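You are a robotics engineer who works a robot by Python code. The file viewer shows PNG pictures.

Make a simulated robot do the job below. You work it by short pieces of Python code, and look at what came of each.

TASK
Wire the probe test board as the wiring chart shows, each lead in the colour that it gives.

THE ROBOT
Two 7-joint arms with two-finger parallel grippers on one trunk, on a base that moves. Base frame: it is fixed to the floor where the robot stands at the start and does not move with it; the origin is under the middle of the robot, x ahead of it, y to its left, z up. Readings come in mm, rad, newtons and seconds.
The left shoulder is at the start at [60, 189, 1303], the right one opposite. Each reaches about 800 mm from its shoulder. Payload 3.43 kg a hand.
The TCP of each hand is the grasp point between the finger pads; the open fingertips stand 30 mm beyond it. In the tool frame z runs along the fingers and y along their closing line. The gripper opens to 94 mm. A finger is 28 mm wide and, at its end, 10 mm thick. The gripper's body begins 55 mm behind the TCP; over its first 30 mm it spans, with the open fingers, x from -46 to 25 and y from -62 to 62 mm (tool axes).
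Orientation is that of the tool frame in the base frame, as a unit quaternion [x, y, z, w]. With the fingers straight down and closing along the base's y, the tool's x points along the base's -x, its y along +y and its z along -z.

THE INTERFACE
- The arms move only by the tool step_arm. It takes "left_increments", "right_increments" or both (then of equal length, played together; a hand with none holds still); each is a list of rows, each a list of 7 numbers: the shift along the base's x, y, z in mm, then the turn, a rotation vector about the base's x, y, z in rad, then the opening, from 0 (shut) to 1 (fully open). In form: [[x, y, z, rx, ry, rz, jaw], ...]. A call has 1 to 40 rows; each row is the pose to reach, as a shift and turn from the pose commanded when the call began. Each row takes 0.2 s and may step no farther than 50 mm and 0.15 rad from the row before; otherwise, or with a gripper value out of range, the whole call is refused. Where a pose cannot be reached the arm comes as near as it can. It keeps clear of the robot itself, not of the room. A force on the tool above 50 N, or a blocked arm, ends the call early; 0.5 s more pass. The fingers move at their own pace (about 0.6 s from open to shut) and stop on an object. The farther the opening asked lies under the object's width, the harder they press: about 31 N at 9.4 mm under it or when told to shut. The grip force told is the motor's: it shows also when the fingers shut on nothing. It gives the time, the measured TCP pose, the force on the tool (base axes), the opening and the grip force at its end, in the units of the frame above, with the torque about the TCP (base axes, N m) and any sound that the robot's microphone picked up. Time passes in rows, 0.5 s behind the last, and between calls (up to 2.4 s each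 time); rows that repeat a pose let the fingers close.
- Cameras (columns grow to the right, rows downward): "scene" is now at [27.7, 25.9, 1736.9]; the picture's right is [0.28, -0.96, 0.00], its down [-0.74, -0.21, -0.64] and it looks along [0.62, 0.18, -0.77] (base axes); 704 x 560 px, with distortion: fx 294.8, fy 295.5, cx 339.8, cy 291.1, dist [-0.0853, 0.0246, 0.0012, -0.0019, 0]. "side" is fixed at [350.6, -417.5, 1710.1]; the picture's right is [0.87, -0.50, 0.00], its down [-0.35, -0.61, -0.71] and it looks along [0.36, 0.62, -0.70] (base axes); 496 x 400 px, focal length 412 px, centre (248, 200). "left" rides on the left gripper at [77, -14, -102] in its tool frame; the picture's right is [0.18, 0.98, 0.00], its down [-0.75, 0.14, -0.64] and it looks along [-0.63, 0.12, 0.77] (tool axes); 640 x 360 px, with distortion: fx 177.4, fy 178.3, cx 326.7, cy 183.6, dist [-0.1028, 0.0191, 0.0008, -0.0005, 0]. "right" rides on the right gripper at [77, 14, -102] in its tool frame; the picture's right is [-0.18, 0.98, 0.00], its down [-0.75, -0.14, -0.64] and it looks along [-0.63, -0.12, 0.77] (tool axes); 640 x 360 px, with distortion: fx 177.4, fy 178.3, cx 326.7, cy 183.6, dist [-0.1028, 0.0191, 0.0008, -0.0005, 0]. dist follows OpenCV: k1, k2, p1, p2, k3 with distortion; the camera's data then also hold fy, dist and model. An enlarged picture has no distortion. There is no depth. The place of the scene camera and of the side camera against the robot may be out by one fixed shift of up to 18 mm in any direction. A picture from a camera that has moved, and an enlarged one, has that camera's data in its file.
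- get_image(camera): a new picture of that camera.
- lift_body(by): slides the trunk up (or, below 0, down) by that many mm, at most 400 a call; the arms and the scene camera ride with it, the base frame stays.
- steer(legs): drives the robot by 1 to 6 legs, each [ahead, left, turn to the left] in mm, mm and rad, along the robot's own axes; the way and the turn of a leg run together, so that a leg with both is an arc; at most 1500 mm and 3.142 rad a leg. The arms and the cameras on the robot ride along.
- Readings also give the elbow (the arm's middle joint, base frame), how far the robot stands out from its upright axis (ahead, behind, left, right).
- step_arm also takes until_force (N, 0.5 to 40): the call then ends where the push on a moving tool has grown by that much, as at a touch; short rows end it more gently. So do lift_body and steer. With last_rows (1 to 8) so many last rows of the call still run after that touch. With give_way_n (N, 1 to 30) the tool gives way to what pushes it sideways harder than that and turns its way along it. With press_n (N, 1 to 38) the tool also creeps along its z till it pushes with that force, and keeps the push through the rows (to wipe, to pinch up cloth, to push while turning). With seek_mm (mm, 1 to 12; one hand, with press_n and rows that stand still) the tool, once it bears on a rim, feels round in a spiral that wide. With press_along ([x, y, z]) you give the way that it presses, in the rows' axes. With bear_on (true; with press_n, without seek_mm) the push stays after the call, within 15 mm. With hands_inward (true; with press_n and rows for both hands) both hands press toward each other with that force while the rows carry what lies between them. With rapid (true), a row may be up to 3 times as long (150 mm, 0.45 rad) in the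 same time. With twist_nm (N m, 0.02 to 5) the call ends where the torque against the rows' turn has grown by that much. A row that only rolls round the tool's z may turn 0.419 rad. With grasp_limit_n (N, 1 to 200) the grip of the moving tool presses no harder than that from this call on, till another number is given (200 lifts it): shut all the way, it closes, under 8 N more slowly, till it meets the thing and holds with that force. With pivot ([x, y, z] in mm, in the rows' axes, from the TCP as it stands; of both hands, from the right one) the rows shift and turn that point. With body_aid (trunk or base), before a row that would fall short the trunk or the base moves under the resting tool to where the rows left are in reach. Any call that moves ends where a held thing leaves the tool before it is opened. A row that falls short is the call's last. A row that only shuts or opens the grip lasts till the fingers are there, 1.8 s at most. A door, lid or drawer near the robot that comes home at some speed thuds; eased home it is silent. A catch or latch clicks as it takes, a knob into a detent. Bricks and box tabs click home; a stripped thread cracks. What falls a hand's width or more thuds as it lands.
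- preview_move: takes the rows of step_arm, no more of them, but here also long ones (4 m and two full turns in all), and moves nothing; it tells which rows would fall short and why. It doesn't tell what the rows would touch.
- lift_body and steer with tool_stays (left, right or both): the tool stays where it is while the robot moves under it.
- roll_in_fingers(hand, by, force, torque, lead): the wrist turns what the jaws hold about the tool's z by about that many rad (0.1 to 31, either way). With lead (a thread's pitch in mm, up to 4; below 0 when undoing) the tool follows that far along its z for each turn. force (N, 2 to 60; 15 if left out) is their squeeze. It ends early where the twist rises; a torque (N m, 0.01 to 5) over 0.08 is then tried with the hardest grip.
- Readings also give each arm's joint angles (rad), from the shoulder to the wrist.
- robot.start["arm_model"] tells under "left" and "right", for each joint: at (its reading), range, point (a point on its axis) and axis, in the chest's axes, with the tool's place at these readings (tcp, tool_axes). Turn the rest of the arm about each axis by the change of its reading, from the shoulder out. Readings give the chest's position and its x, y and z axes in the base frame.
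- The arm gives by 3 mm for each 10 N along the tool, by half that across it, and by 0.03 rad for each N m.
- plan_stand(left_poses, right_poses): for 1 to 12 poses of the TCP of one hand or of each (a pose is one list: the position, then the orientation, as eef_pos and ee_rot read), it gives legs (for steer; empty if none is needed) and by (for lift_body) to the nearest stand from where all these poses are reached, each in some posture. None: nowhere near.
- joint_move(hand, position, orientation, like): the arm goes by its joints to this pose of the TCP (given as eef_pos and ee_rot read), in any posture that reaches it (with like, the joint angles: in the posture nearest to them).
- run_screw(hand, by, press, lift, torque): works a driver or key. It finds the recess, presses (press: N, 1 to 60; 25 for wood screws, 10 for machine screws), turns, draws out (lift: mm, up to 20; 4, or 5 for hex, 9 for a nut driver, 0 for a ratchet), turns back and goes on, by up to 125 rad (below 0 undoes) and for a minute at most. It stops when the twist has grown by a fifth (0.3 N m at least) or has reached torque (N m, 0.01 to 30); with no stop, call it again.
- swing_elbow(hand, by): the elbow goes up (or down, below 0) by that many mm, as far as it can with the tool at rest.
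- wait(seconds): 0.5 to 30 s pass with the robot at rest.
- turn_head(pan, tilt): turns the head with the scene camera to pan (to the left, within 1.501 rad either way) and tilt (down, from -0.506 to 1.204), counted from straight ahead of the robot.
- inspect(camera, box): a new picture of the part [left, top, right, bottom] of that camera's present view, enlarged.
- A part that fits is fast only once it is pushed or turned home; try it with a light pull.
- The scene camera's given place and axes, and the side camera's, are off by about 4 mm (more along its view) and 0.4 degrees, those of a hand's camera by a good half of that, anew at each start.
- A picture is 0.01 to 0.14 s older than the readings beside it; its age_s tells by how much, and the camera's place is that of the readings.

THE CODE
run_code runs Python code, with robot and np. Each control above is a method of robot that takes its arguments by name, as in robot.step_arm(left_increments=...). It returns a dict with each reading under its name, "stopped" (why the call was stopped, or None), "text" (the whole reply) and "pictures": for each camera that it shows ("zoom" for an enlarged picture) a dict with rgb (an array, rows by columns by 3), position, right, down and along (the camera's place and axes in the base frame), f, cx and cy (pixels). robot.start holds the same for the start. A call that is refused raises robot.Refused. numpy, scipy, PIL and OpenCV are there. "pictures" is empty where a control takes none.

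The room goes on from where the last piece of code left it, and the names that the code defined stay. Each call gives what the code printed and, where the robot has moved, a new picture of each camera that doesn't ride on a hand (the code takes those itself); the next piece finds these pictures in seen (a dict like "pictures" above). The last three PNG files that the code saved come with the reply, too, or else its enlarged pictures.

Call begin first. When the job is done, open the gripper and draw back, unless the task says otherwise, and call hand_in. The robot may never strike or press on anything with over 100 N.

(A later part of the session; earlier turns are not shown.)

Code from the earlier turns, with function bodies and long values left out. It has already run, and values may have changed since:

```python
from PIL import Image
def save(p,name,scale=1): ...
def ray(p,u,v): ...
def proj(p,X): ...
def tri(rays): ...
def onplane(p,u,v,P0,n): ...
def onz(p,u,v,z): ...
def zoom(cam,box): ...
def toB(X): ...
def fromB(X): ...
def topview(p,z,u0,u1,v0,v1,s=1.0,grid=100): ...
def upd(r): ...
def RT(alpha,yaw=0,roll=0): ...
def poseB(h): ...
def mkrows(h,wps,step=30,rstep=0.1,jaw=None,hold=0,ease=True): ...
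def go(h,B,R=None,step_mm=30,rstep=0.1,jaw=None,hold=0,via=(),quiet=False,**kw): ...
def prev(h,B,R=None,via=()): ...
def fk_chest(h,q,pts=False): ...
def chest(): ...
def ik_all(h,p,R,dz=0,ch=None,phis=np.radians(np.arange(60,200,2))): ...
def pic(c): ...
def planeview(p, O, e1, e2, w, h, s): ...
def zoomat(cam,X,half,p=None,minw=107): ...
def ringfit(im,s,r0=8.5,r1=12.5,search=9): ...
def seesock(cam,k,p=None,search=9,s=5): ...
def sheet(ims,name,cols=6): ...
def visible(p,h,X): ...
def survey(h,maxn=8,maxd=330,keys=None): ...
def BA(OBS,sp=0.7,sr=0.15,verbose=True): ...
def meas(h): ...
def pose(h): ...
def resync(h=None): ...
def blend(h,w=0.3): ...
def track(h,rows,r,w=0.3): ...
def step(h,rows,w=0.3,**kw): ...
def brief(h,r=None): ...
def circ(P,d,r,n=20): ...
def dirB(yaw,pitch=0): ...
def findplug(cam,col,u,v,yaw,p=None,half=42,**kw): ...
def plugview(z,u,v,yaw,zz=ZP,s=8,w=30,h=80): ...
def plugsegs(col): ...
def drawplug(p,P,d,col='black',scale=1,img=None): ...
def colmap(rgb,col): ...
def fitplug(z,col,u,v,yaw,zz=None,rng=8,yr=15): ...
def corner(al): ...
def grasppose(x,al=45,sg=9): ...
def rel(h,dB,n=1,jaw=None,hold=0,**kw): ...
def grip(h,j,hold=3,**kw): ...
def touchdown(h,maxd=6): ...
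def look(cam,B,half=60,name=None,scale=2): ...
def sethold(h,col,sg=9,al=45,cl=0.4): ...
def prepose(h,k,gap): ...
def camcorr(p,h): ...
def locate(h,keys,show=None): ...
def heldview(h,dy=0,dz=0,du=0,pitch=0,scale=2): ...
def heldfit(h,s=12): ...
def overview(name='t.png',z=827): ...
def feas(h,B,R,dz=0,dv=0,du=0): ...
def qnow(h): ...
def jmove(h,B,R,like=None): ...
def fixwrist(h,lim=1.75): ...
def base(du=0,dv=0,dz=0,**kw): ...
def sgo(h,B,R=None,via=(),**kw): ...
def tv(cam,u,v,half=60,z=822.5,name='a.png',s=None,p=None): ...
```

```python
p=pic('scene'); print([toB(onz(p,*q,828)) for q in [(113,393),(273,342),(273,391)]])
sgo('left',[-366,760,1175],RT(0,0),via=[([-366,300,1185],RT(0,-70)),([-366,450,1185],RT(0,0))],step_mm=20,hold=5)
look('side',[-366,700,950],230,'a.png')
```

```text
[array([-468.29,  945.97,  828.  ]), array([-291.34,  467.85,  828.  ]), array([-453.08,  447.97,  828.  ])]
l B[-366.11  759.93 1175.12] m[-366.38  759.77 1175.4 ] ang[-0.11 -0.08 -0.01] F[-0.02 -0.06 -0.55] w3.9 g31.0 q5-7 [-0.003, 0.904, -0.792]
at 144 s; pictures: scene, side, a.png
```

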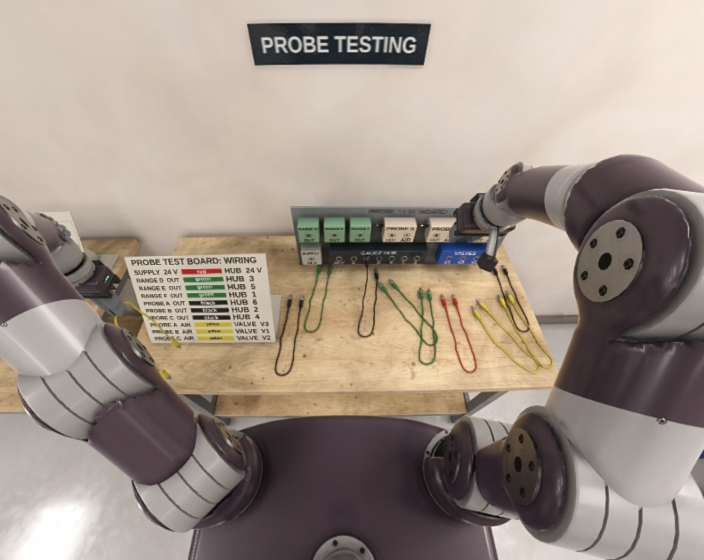

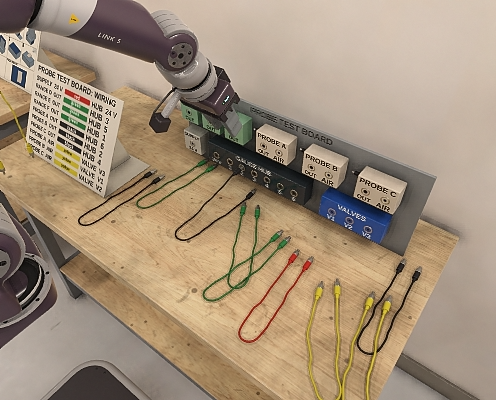

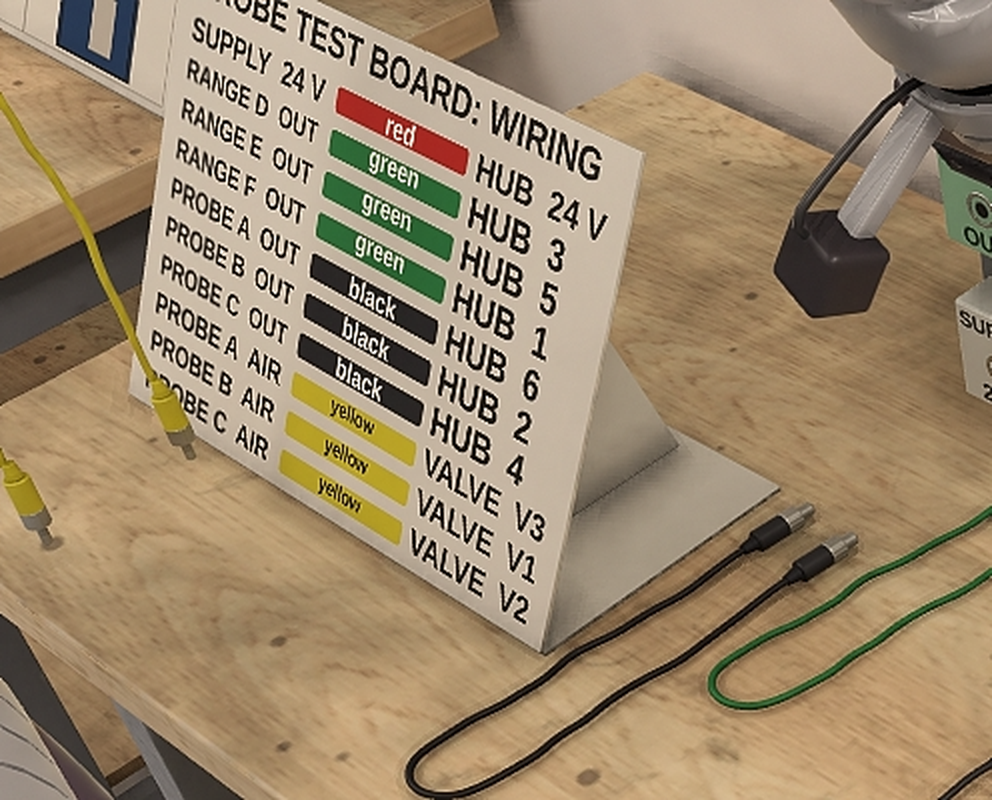

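```python
sgo('left',[-364,805,1185],RT(0,0),hold=4)
arc=[([-364,805-300*np.sin(t),856+295*np.cos(t)],RT(0)) for t in np.radians([5,20,35,50,65,80])]
sgo('left',[-364,505,855],RT(0,0),via=arc,step_mm=17,hold=1)
grip('left',0.2); rel('left',[0,0,60],4); sgo('left',[-330,360,1000],RT(0,-45))
look('side',[-366,620,850],230,'a.png')
```

```text
Traceback (most recent call last):
  File "code38", line 2, in <module>
    sgo('left',[-364,805,1185],RT(0,0),hold=4)
    ~~~^^^^^^^^^^^^^^^^^^^^^^^^^^^^^^^^^^^^^^^
  File "code33", line 6, in sgo
    if 'every row is in reach' not in t: raise Exception(t)
                                         ^^^^^^^^^^^^^^^^^^
Exception: left hand would fall short: row 1 (row 1: joint 6 at its end (1 is at the shoulder); short by 22.0 mm and 0.0 rad; the last pose is in reach with the trunk moved by 50.0 mm; with body_aid the robot looks for a place from which the rows are in reach)
at 147 s; pictures: scene, side
```

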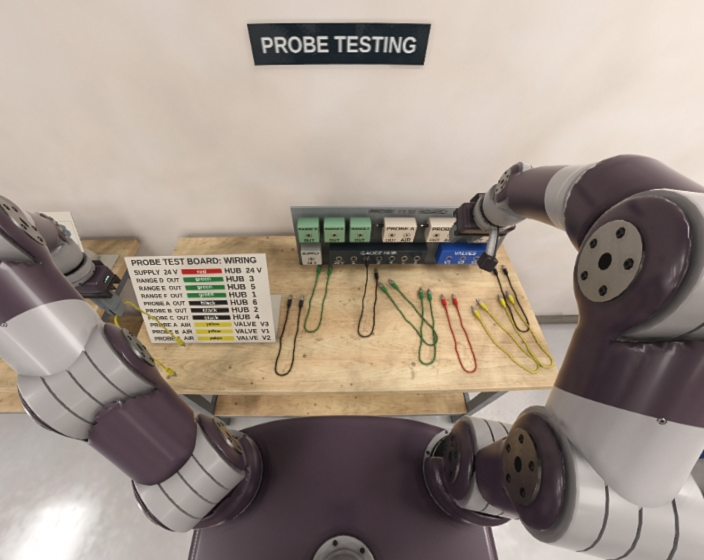

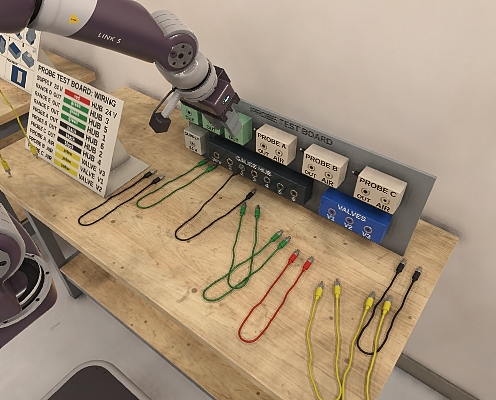

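```python
sgo('left',[-366,775,1170],RT(0,0),step_mm=5,hold=4); upd(robot.wait(seconds=6))
arc=[([-364,778-293*np.sin(t),856+295*np.cos(t)],RT(0)) for t in np.radians([5,20,35,50,65,80])]
sgo('left',[-364,485,856],RT(0,0),via=arc,step_mm=17,hold=1)
look('side',[-366,620,850],230,'a.png')
```

```text
l B[-365.93  775.26 1170.21] m[-365.76  775.87 1170.7 ] ang[-0.11 -0.08 -0.01] F[ 0.12 -0.02 -0.33] w3.9 g30.8 q5-7 [-0.003, 0.92, -0.815]
l B[-363.59  484.76  856.45] m[-362.64  484.18  857.5 ] ang[ 0.07 -0.08 -0.01] F[-1.26  0.09  0.4 ] w3.9 g31.2 q5-7 [-0.019, -0.072, -0.133]
at 165 s; pictures: scene, side, a.png
```

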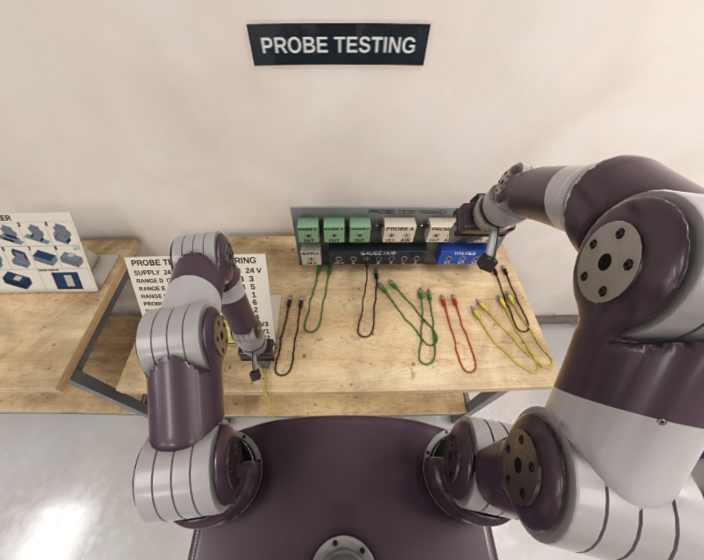

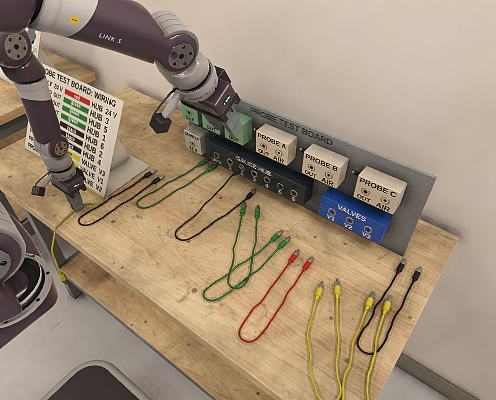

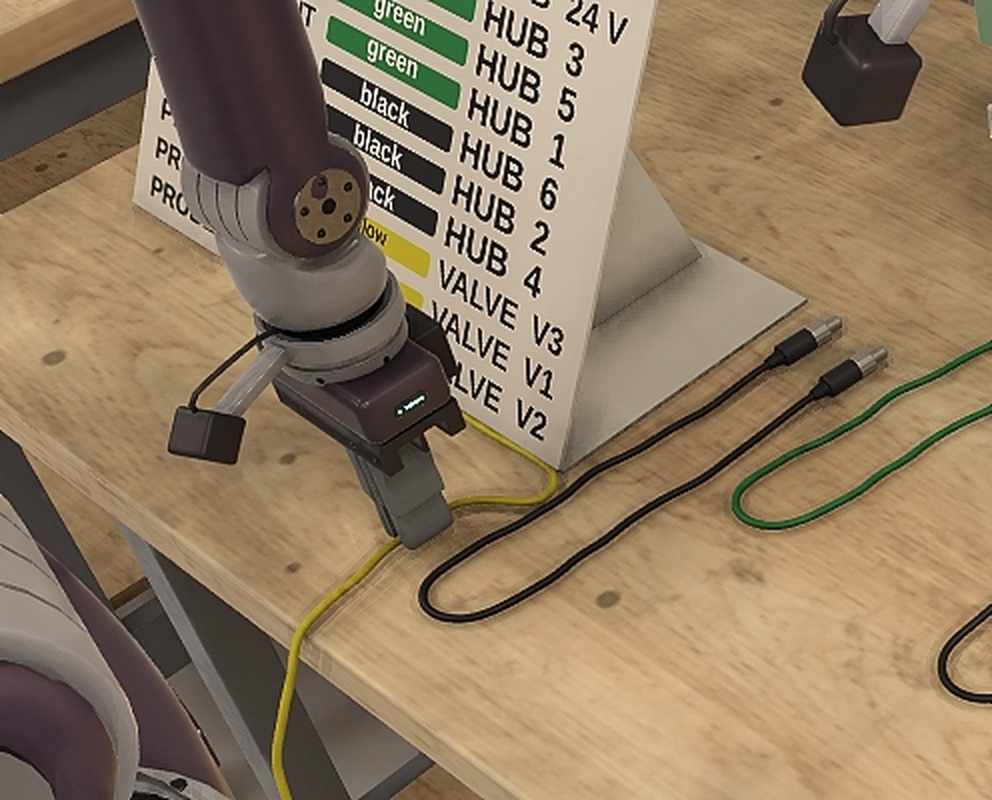

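```python
sgo('left',[-345,600,1150],RT(0,0),via=[([-370,500,1000],RT(0))],step_mm=12,hold=1)
base(dz=50)
upd(robot.wait(seconds=4))
look('side',[-366,620,950],230,'a.png')
```

```text
l B[-344.93  600.25 1149.61] m[-344.76  600.84 1148.7 ] ang[0.04 0.09 0.03] F[-0.3 -0.2 -0.3] w3.9 g31.2 q5-7 [0.0, 0.651, -0.445]
lift None
base [-743.41  249.2  1336.  ] 0.392
l B[-345.62  600.33 1199.7 ] m[-345.62  600.33 1199.7 ] ang[0.14 0.3  0.09] F[-0.04 -0.13 -0.74] w3.9 g31.2 q5-7 [0.0, 0.658, -0.443]
r B[-260.63  -11.92 1329.5 ] m[-260.63  -11.92 1329.5 ] ang[30.11 -0.13 -0.18] F[-0.08 -0.08 -0.01] w28.6 g0.1 q5-7 [0.215, 0.517, -0.377]
at 181 s; pictures: scene, side, a.png
```

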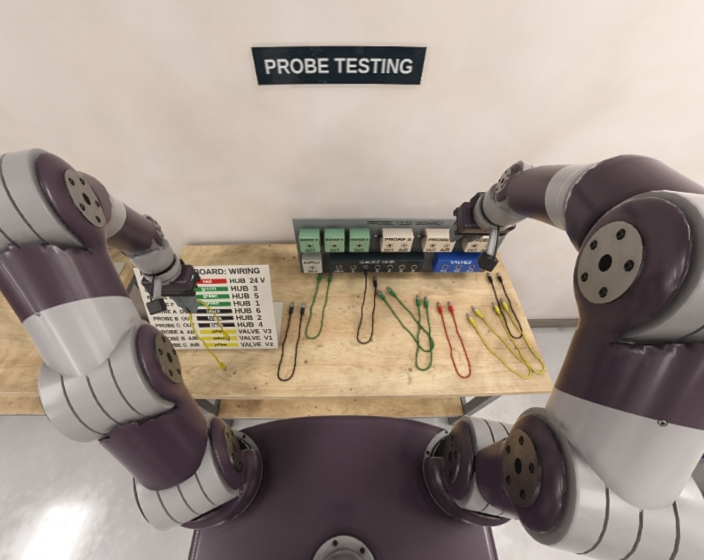

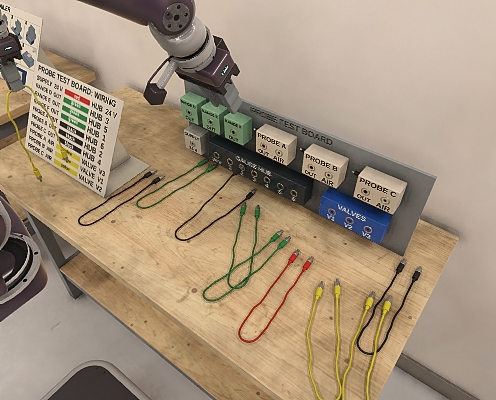

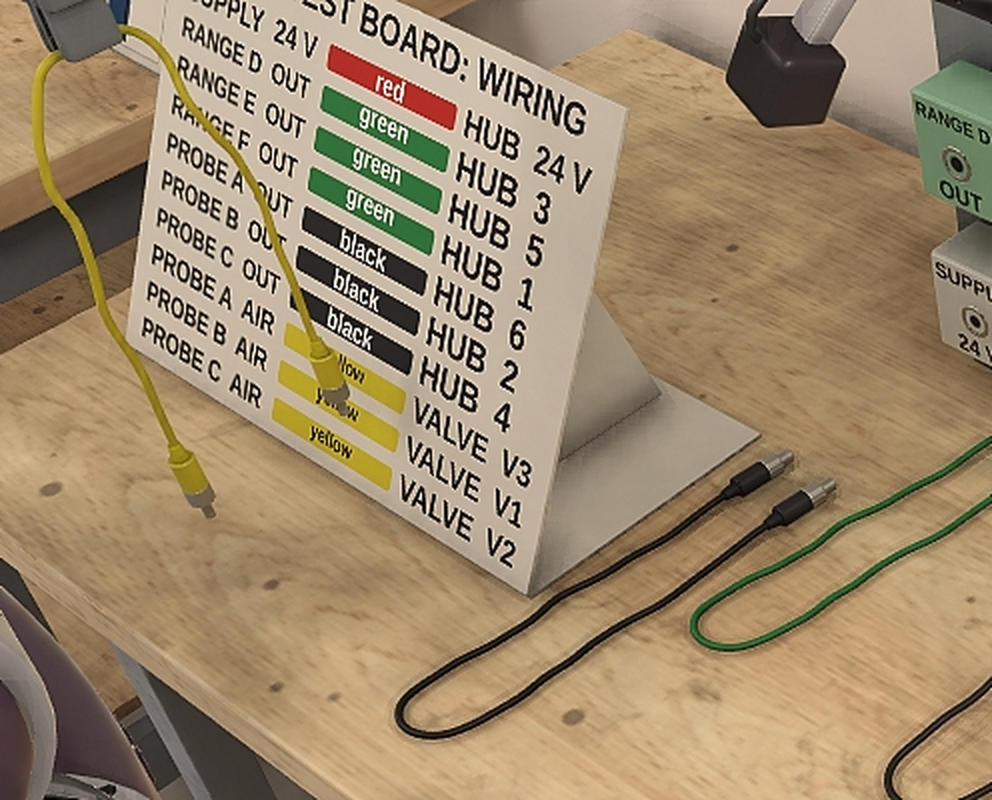

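```python
sgo('left',[-328,790,1190],RT(0,0),step_mm=10,hold=4); upd(robot.wait(seconds=6))
sgo('left',[-328,600,1090],RT(0,0),via=[([-328,770,1160],RT(0)),([-328,700,1135],RT(0))],step_mm=10,hold=1)
look('side',[-366,620,900],230,'a.png')
```

```text
l B[-327.67  789.92 1189.94] m[-326.88  789.72 1189.8 ] ang[ 0.07 -0.08 -0.01] F[ 0.17 -0.09 -0.18] w3.9 g30.8 q5-7 [0.003, 0.953, -0.785]
l B[-328.36  600.23 1090.  ] m[-329.19  600.77 1090.  ] ang[-0.01 -0.08 -0.03] F[-0.72  0.62 -0.6 ] w3.9 g31.0 q5-7 [0.007, 0.421, -0.442]
at 202 s; pictures: scene, side, a.png
```

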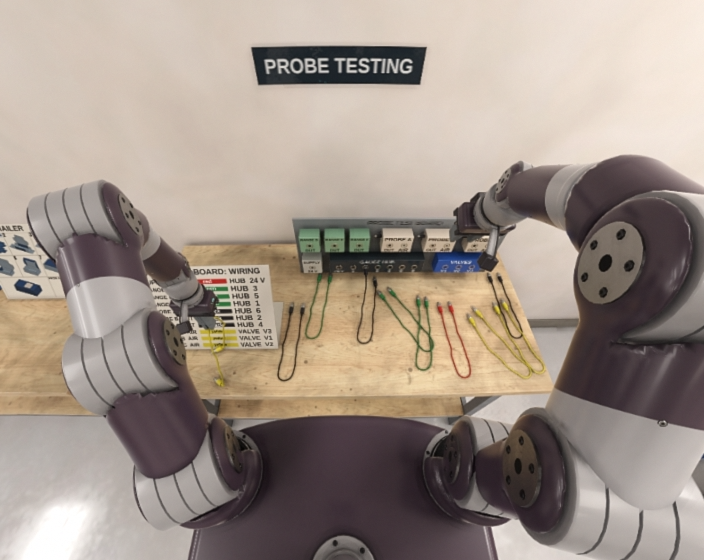

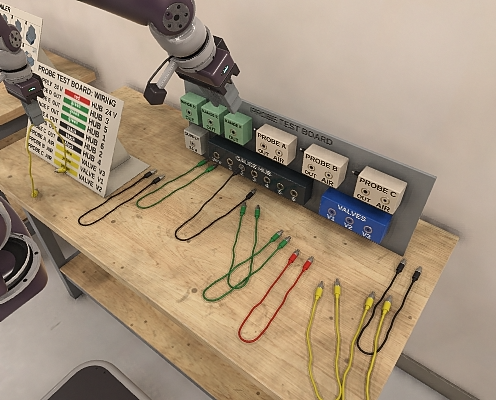

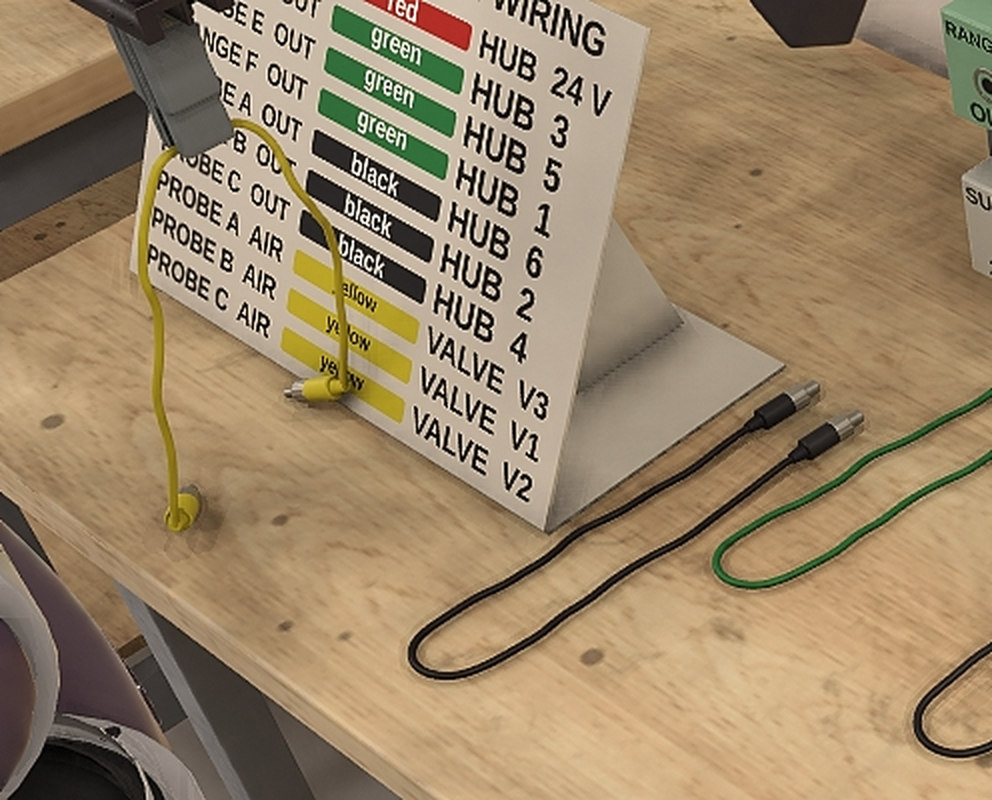

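```python
sgo('left',[-322,500,1010],RT(0,0,45),via=[([-325,560,1080],RT(0,0,30))],step_mm=10,rstep=0.06,hold=1)
look('side',[-366,560,880],200,'a.png')
```

```text
l B[-321.74  499.67 1009.61] m[-321.13  498.9  1008.7 ] ang[-0.17 -0.06 44.87] F[ 1.13 -0.14  0.9 ] w3.9 g31.1 q5-7 [-1.162, 0.841, 1.307]
at 206 s; pictures: scene, side, a.png
```

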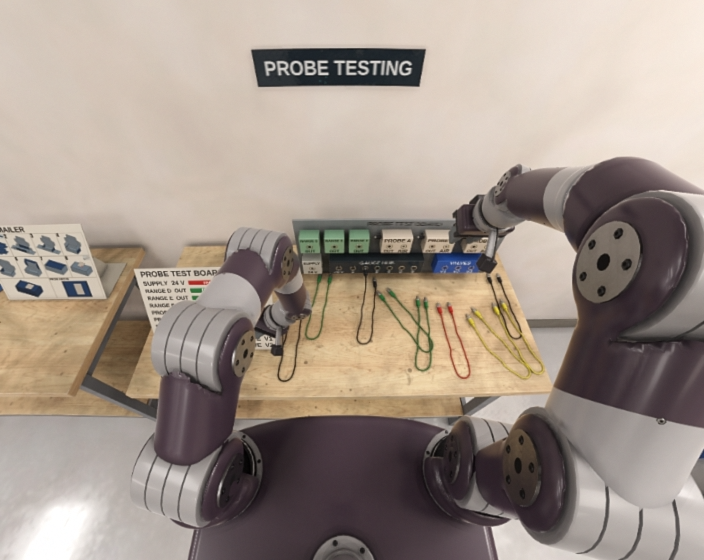

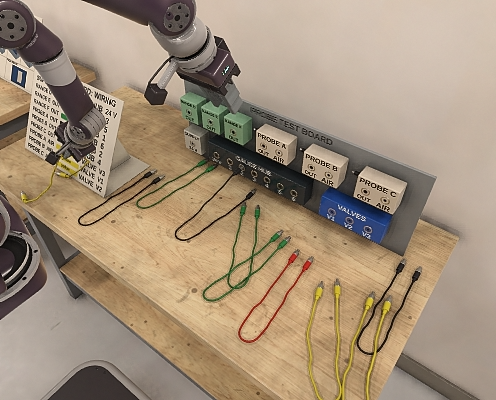

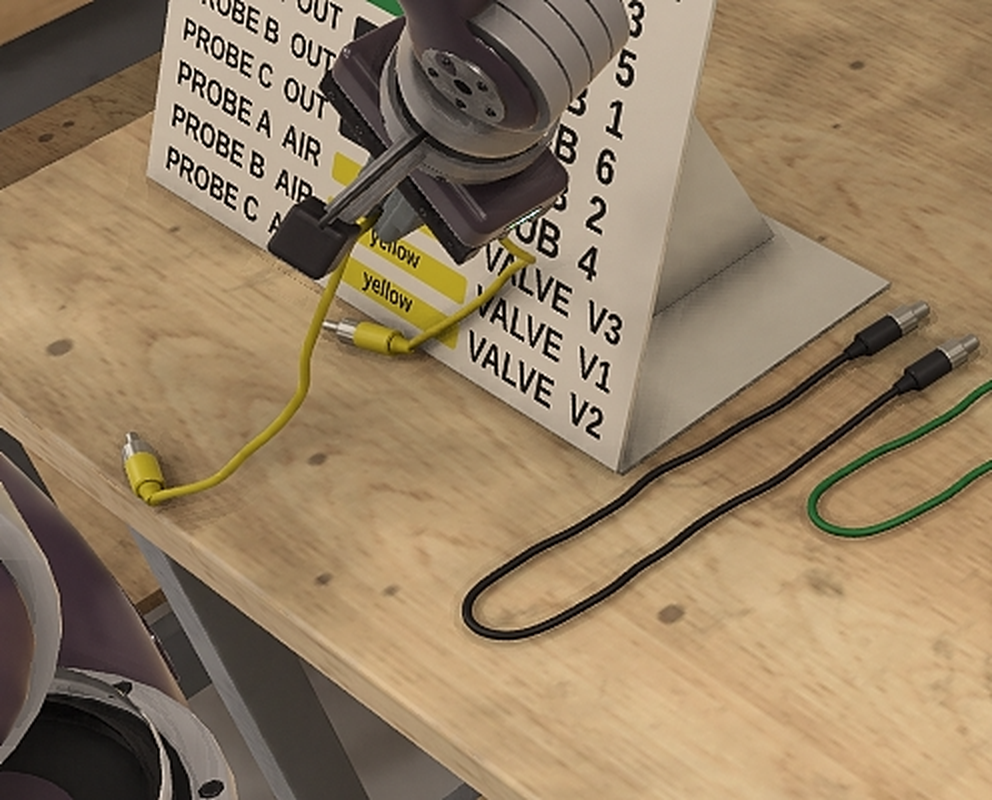

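```python
sgo('left',[-350,520,1180],RT(0,0,0),via=[([-322,510,1100],RT(0,0,20))],step_mm=10,rstep=0.06,hold=1)
sgo('left',[-360,560,1180],RT(0,-90,0),step_mm=10,rstep=0.08,hold=1); upd(robot.wait(seconds=6))
sgo('left',[-360,560,1060],RT(0,-90,0),step_mm=8,hold=1)
look('side',[-366,560,900],230,'a.png')
```

```text
l B[-350.19  519.81 1180.36] m[-350.64  519.37 1181.2 ] ang[-0.03  0.02  0.01] F[ 0.18  1.22 -0.8 ] w3.9 g31.2 q5-7 [0.0, 0.545, -0.239]
l B[-359.73  560.01 1180.15] m[-359.1   560.02 1180.5 ] ang[  0.04 -89.99   0.07] F[-0.02  0.22  0.7 ] w3.9 g31.2 q5-7 [0.005, 0.543, -1.937]
l B[-359.86  560.32 1060.24] m[-359.53  561.07 1060.8 ] ang[  0.04 -89.99   0.07] F[ 0.64  0.49 -0.1 ] w3.9 g30.4 q5-7 [0.014, 0.232, -1.946]
at 226 s; pictures: scene, side, a.png
```

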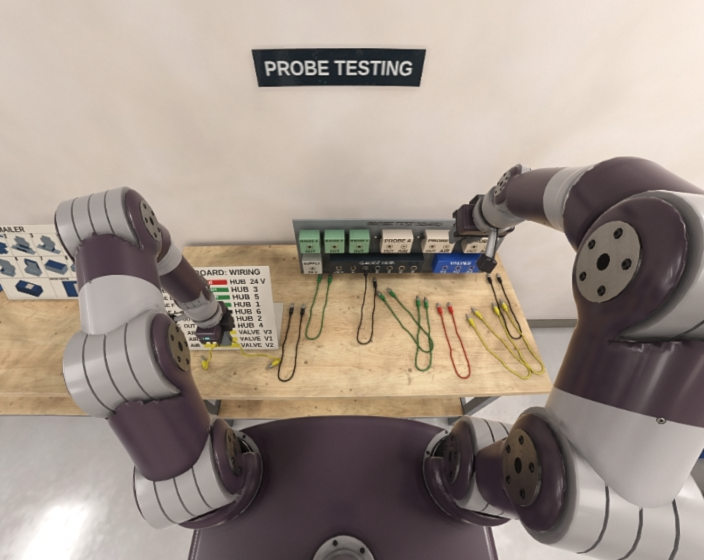

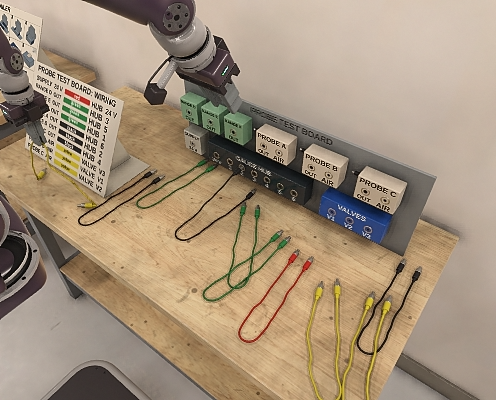

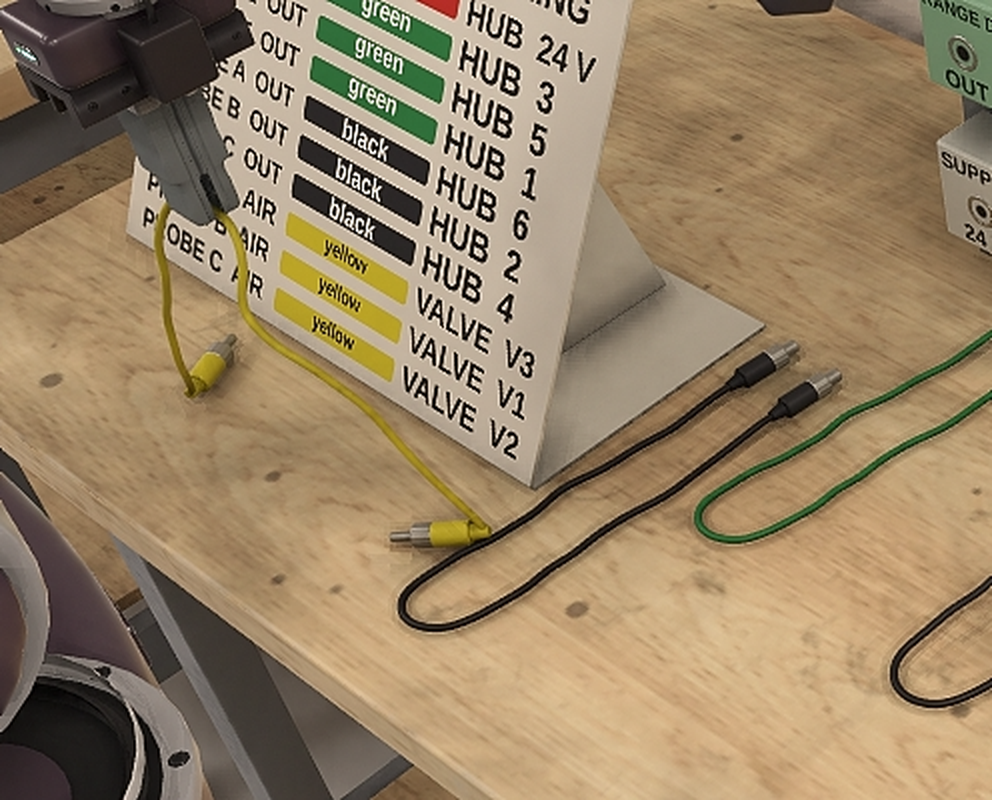

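```python
sgo('left',[-362,650,960],RT(0,-90,0),step_mm=8,hold=1)
look('side',[-366,600,880],230,'a.png')
```

```text
l B[-362.09  649.72  959.73] m[-362.31  649.05  959.1 ] ang[ -0.1  -89.99   0.02] F[-0.27 -0.65 -0.2 ] w3.9 g30.6 q5-7 [-0.014, 0.197, -2.138]
at 231 s; pictures: scene, side, a.png
```

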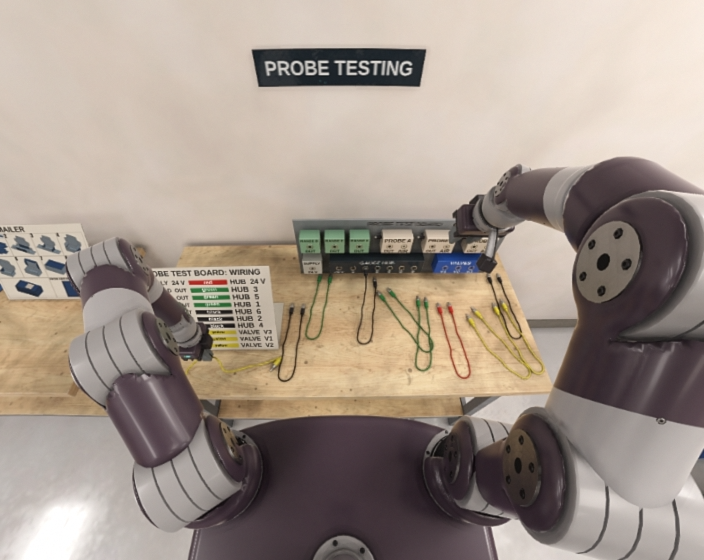

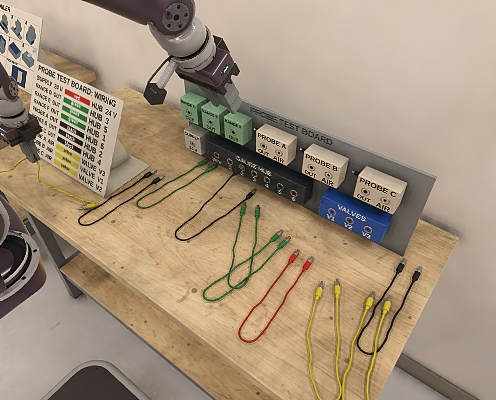

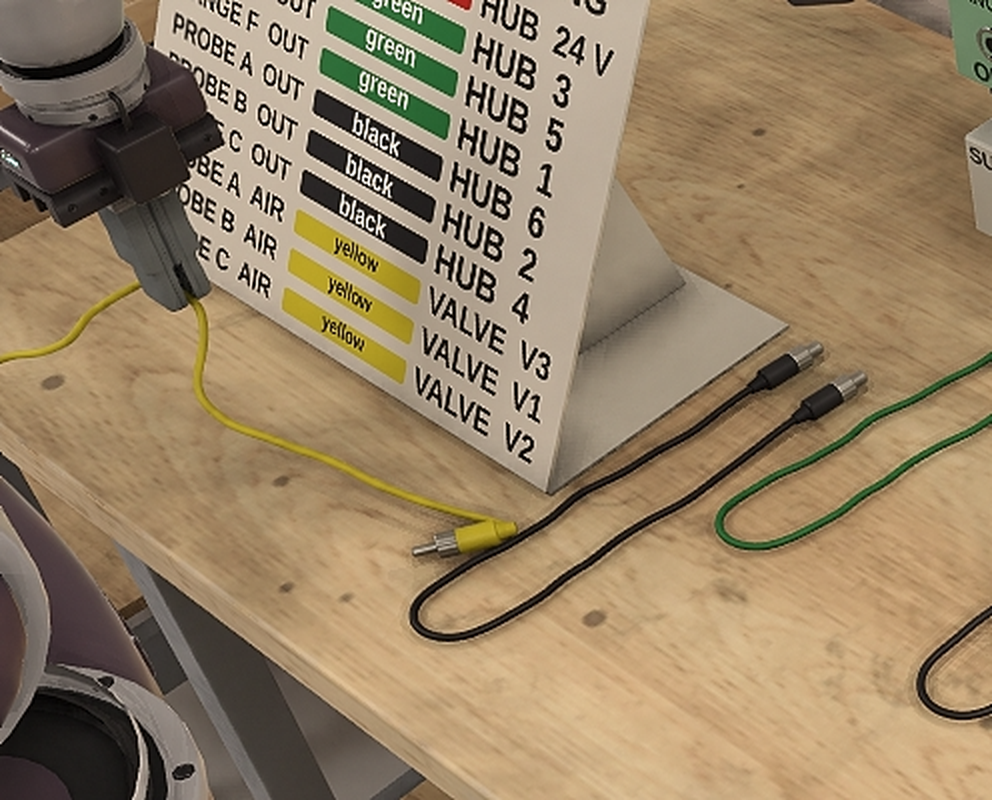

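```python
Image.fromarray(pic('left')['rgb'][::-1,::-1]).resize((1280,720),Image.LANCZOS).save('a.png')
look('scene',[-400,780,850],160,'b.png',1.5)
```

```text
at 231 s; pictures: a.png, b.png
```

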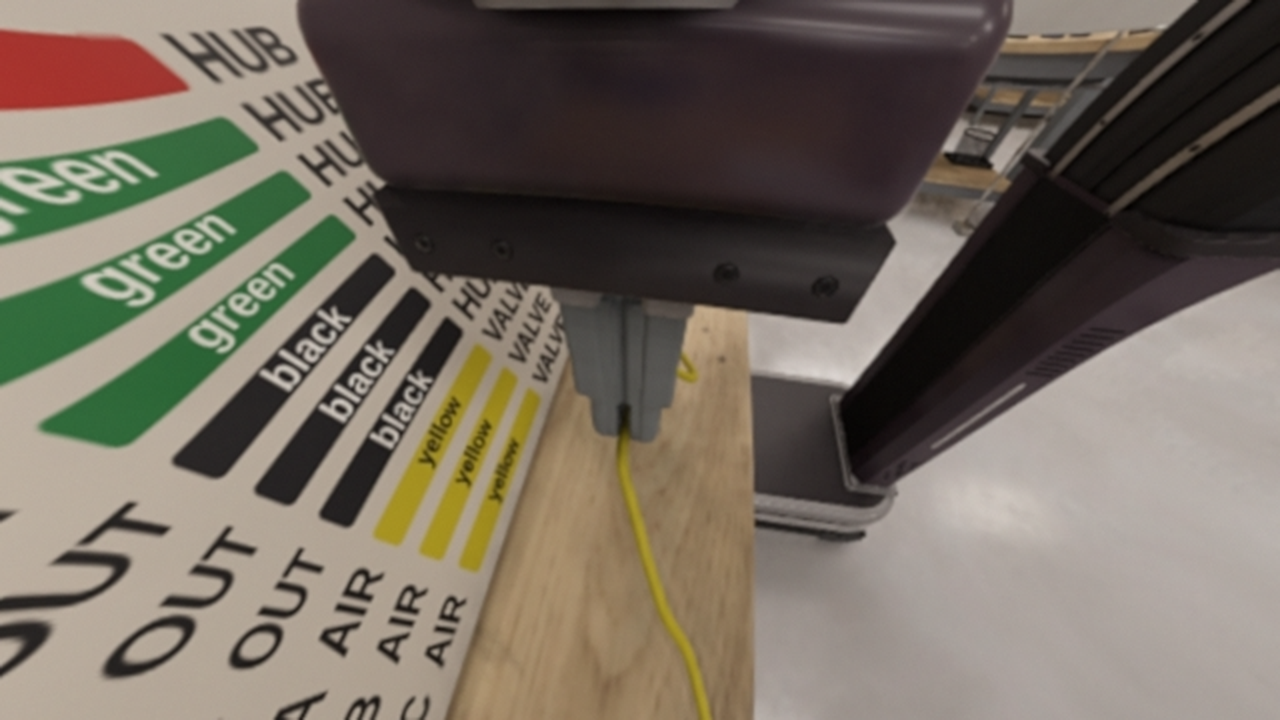

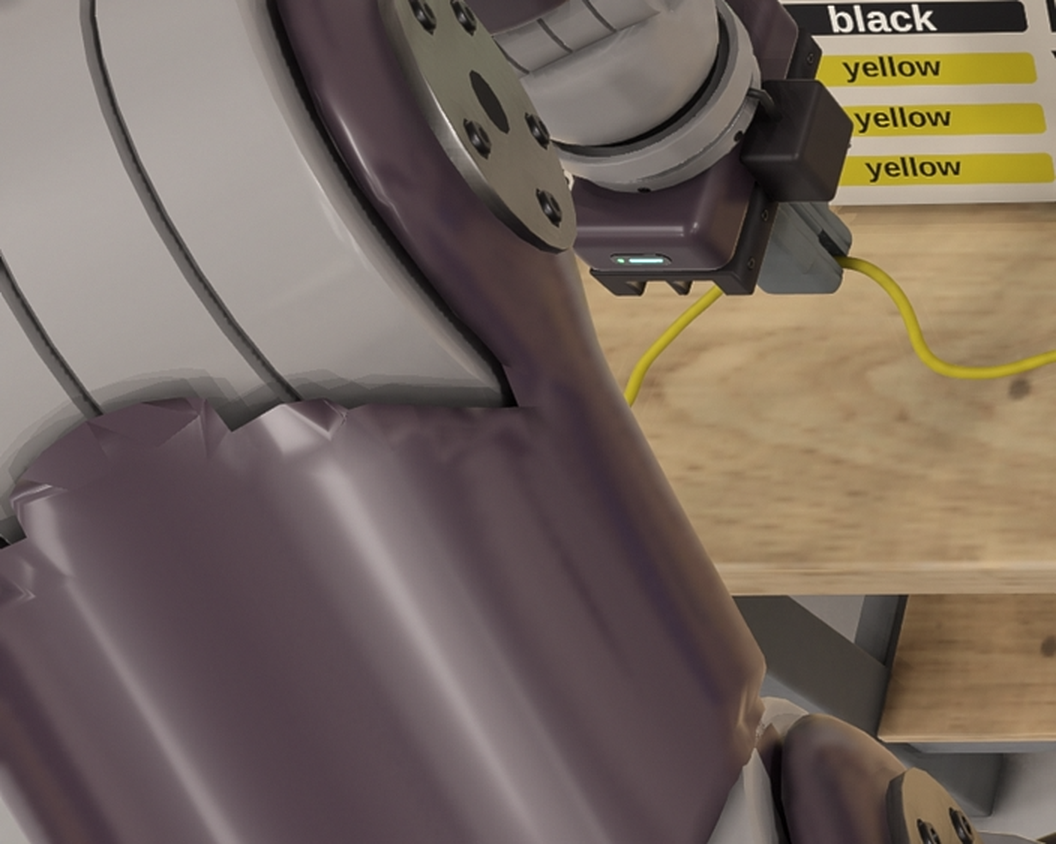

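```python
sgo('right',[-330,200,1050],RT(25,90),via=[([-300,100,1200],RT(30,45))],hold=1)
look('right',[-400,780,850],130,'a.png')
```

```text
r B[-330.32  199.7  1050.3 ] m[-331.06  198.99 1051.  ] ang[25.04 89.97  0.08] F[-0.27 -0.65  0.4 ] w28.6 g0.0 q5-7 [0.925, 0.555, -2.257]
at 236 s; pictures: scene, side, a.png
```

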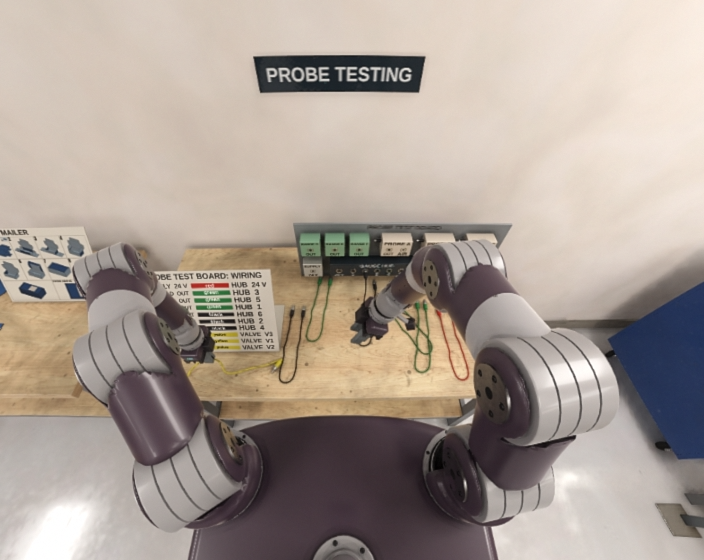

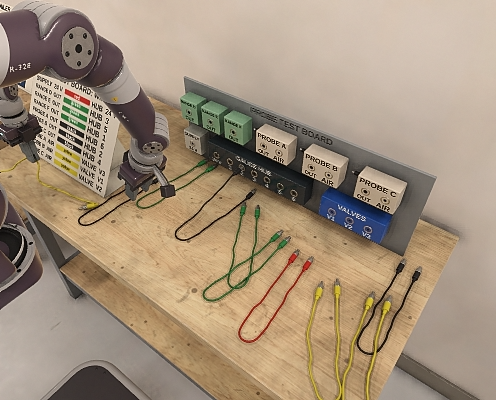

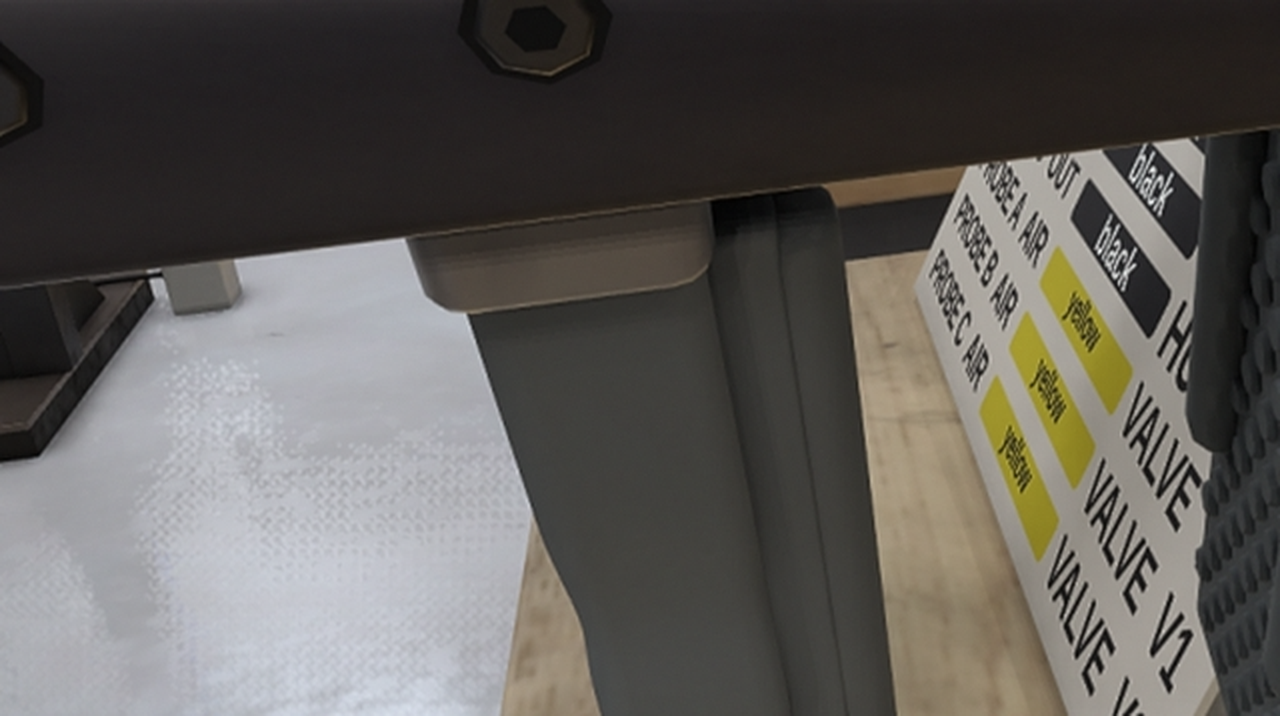

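```python
sgo('right',[-330,220,1050],RT(42,90),jaw=1,hold=3)
look('right',[-400,720,850],150,'a.png')
```

```text
r B[-330.02  219.65 1050.24] m[-330.08  218.83 1050.8 ] ang[41.9  90.04  0.  ] F[0.65 0.51 0.08] w93.9 g0.1 q5-7 [1.197, 0.794, -2.552]
at 237 s; pictures: scene, side, a.png
```

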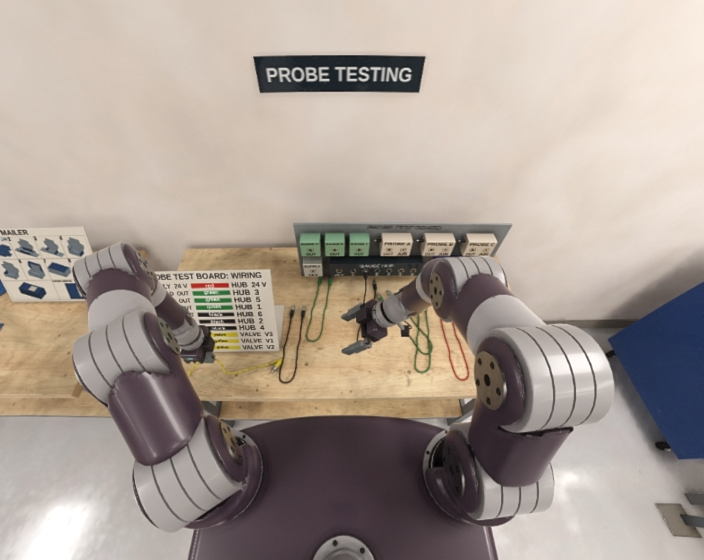

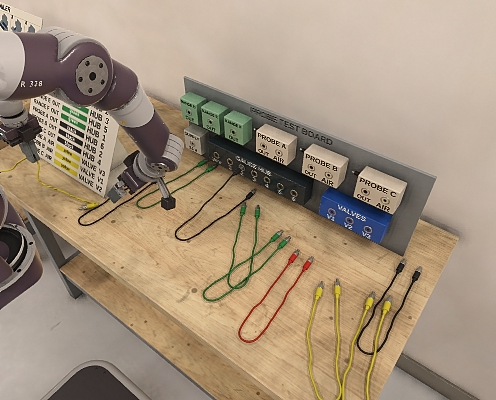

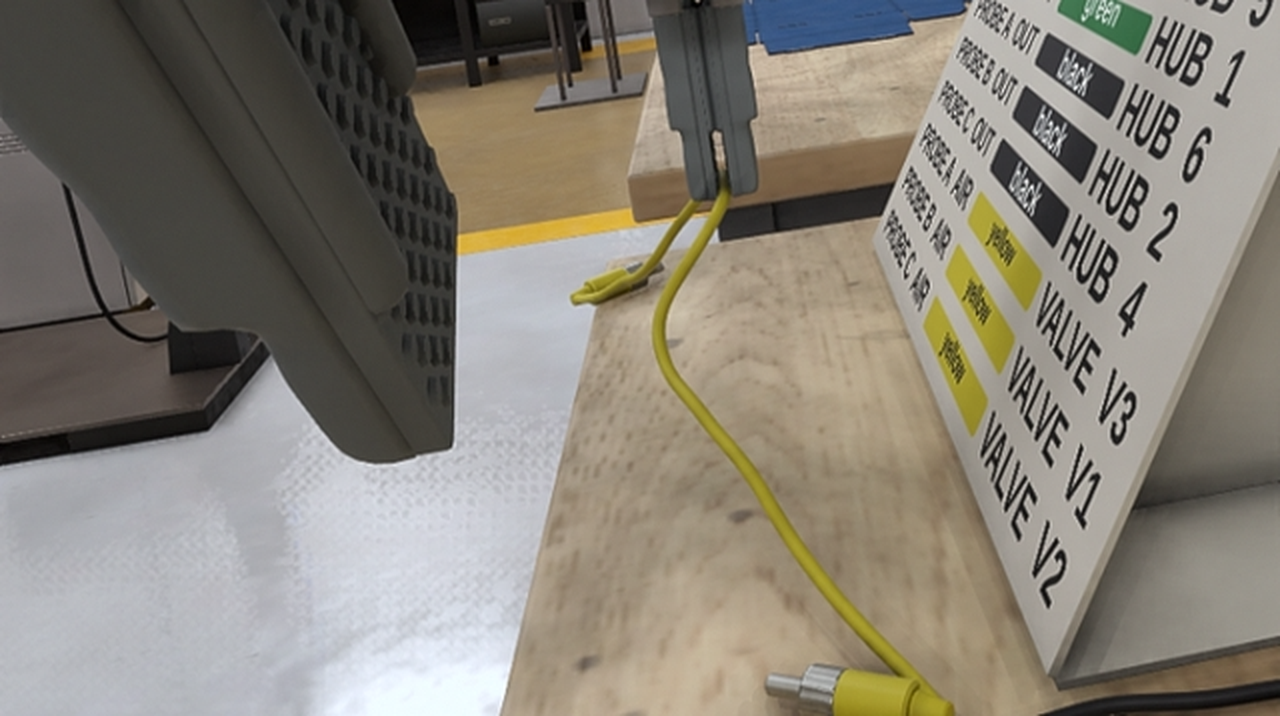

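```python
sgo('left',[-325,630,945],RT(0,-108,0),step_mm=5,rstep=0.03,hold=2)
look('right',[-400,680,850],150,'a.png')
```

```text
l B[-324.76  630.    944.64] m[-324.21  629.99  943.8 ] ang[   0.1  -108.03   -0.05] F[0.6  0.35 0.2 ] w3.9 g31.2 q5-7 [0.007, 0.262, -2.384]
at 240 s; pictures: scene, side, a.png
```

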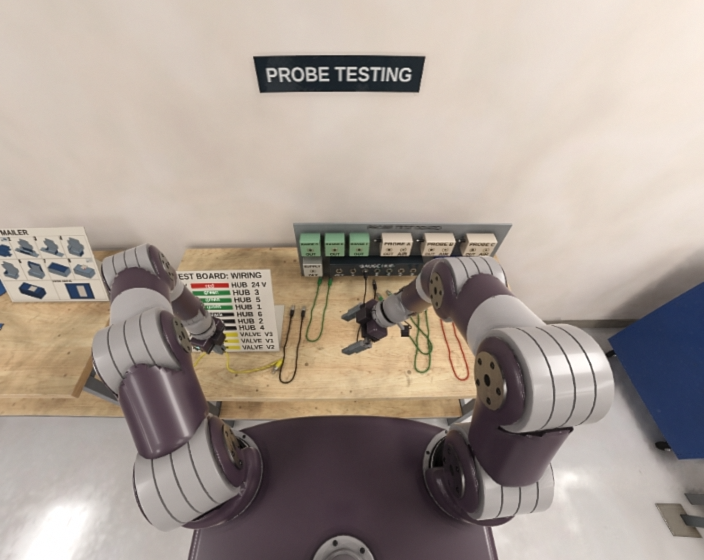

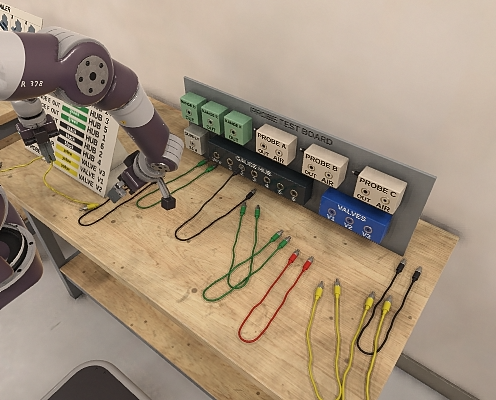

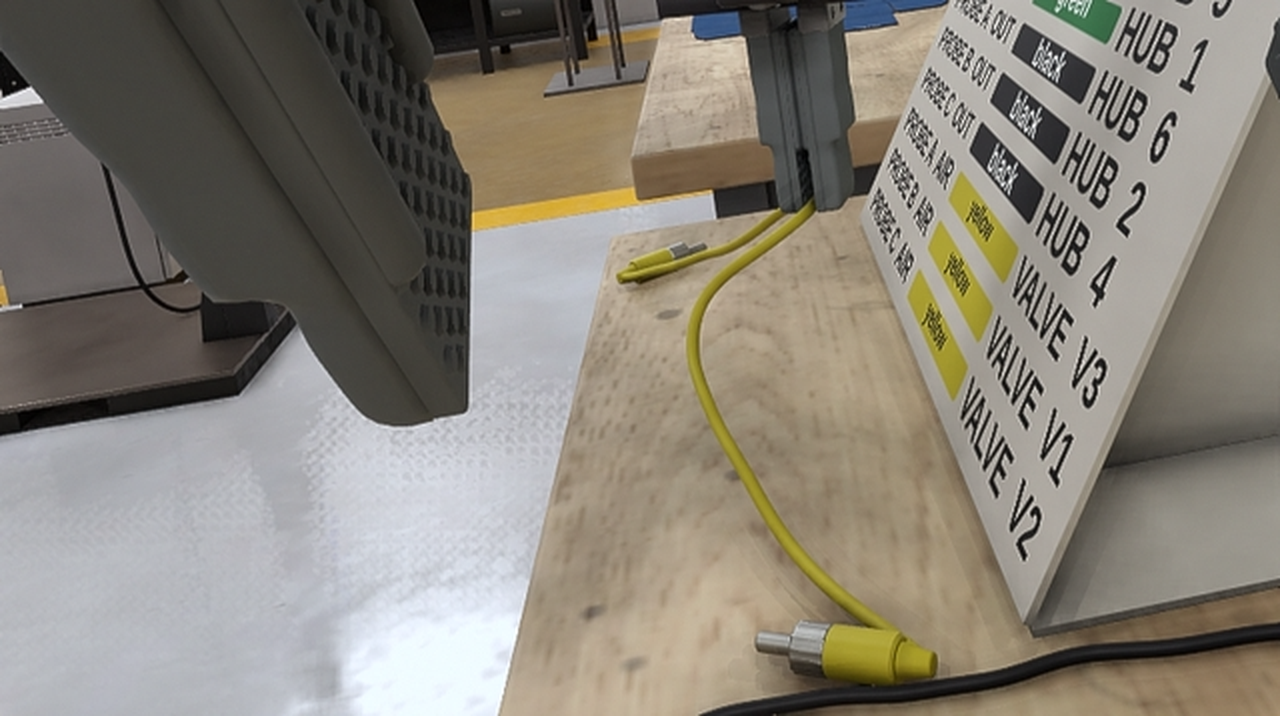

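```python
sgo('right',[-340,120,1060],RT(42,85),hold=0)
sgo('left',[-315,500,930],RT(0,-100,0),step_mm=6,rstep=0.03,hold=2)
look('right',[-400,560,850],190,'a.png'); look('side',[-366,520,850],230,'b.png')
```

```text
r B[-339.76  119.96 1060.27] m[-339.21  119.87 1060.9 ] ang[42.07 84.96 -0.03] F[ 0.52  0.22 -0.5 ] w93.9 g0.0 q5-7 [1.066, 0.864, -2.63]
l B[-315.01  499.62  929.94] m[-315.02  498.74  929.8 ] ang[  -0.06 -100.01   -0.09] F[ 0.04 -0.57 -0.01] w3.9 g31.3 q5-7 [-0.033, 0.141, -1.874]
at 248 s; pictures: scene, side, a.png, b.png
```

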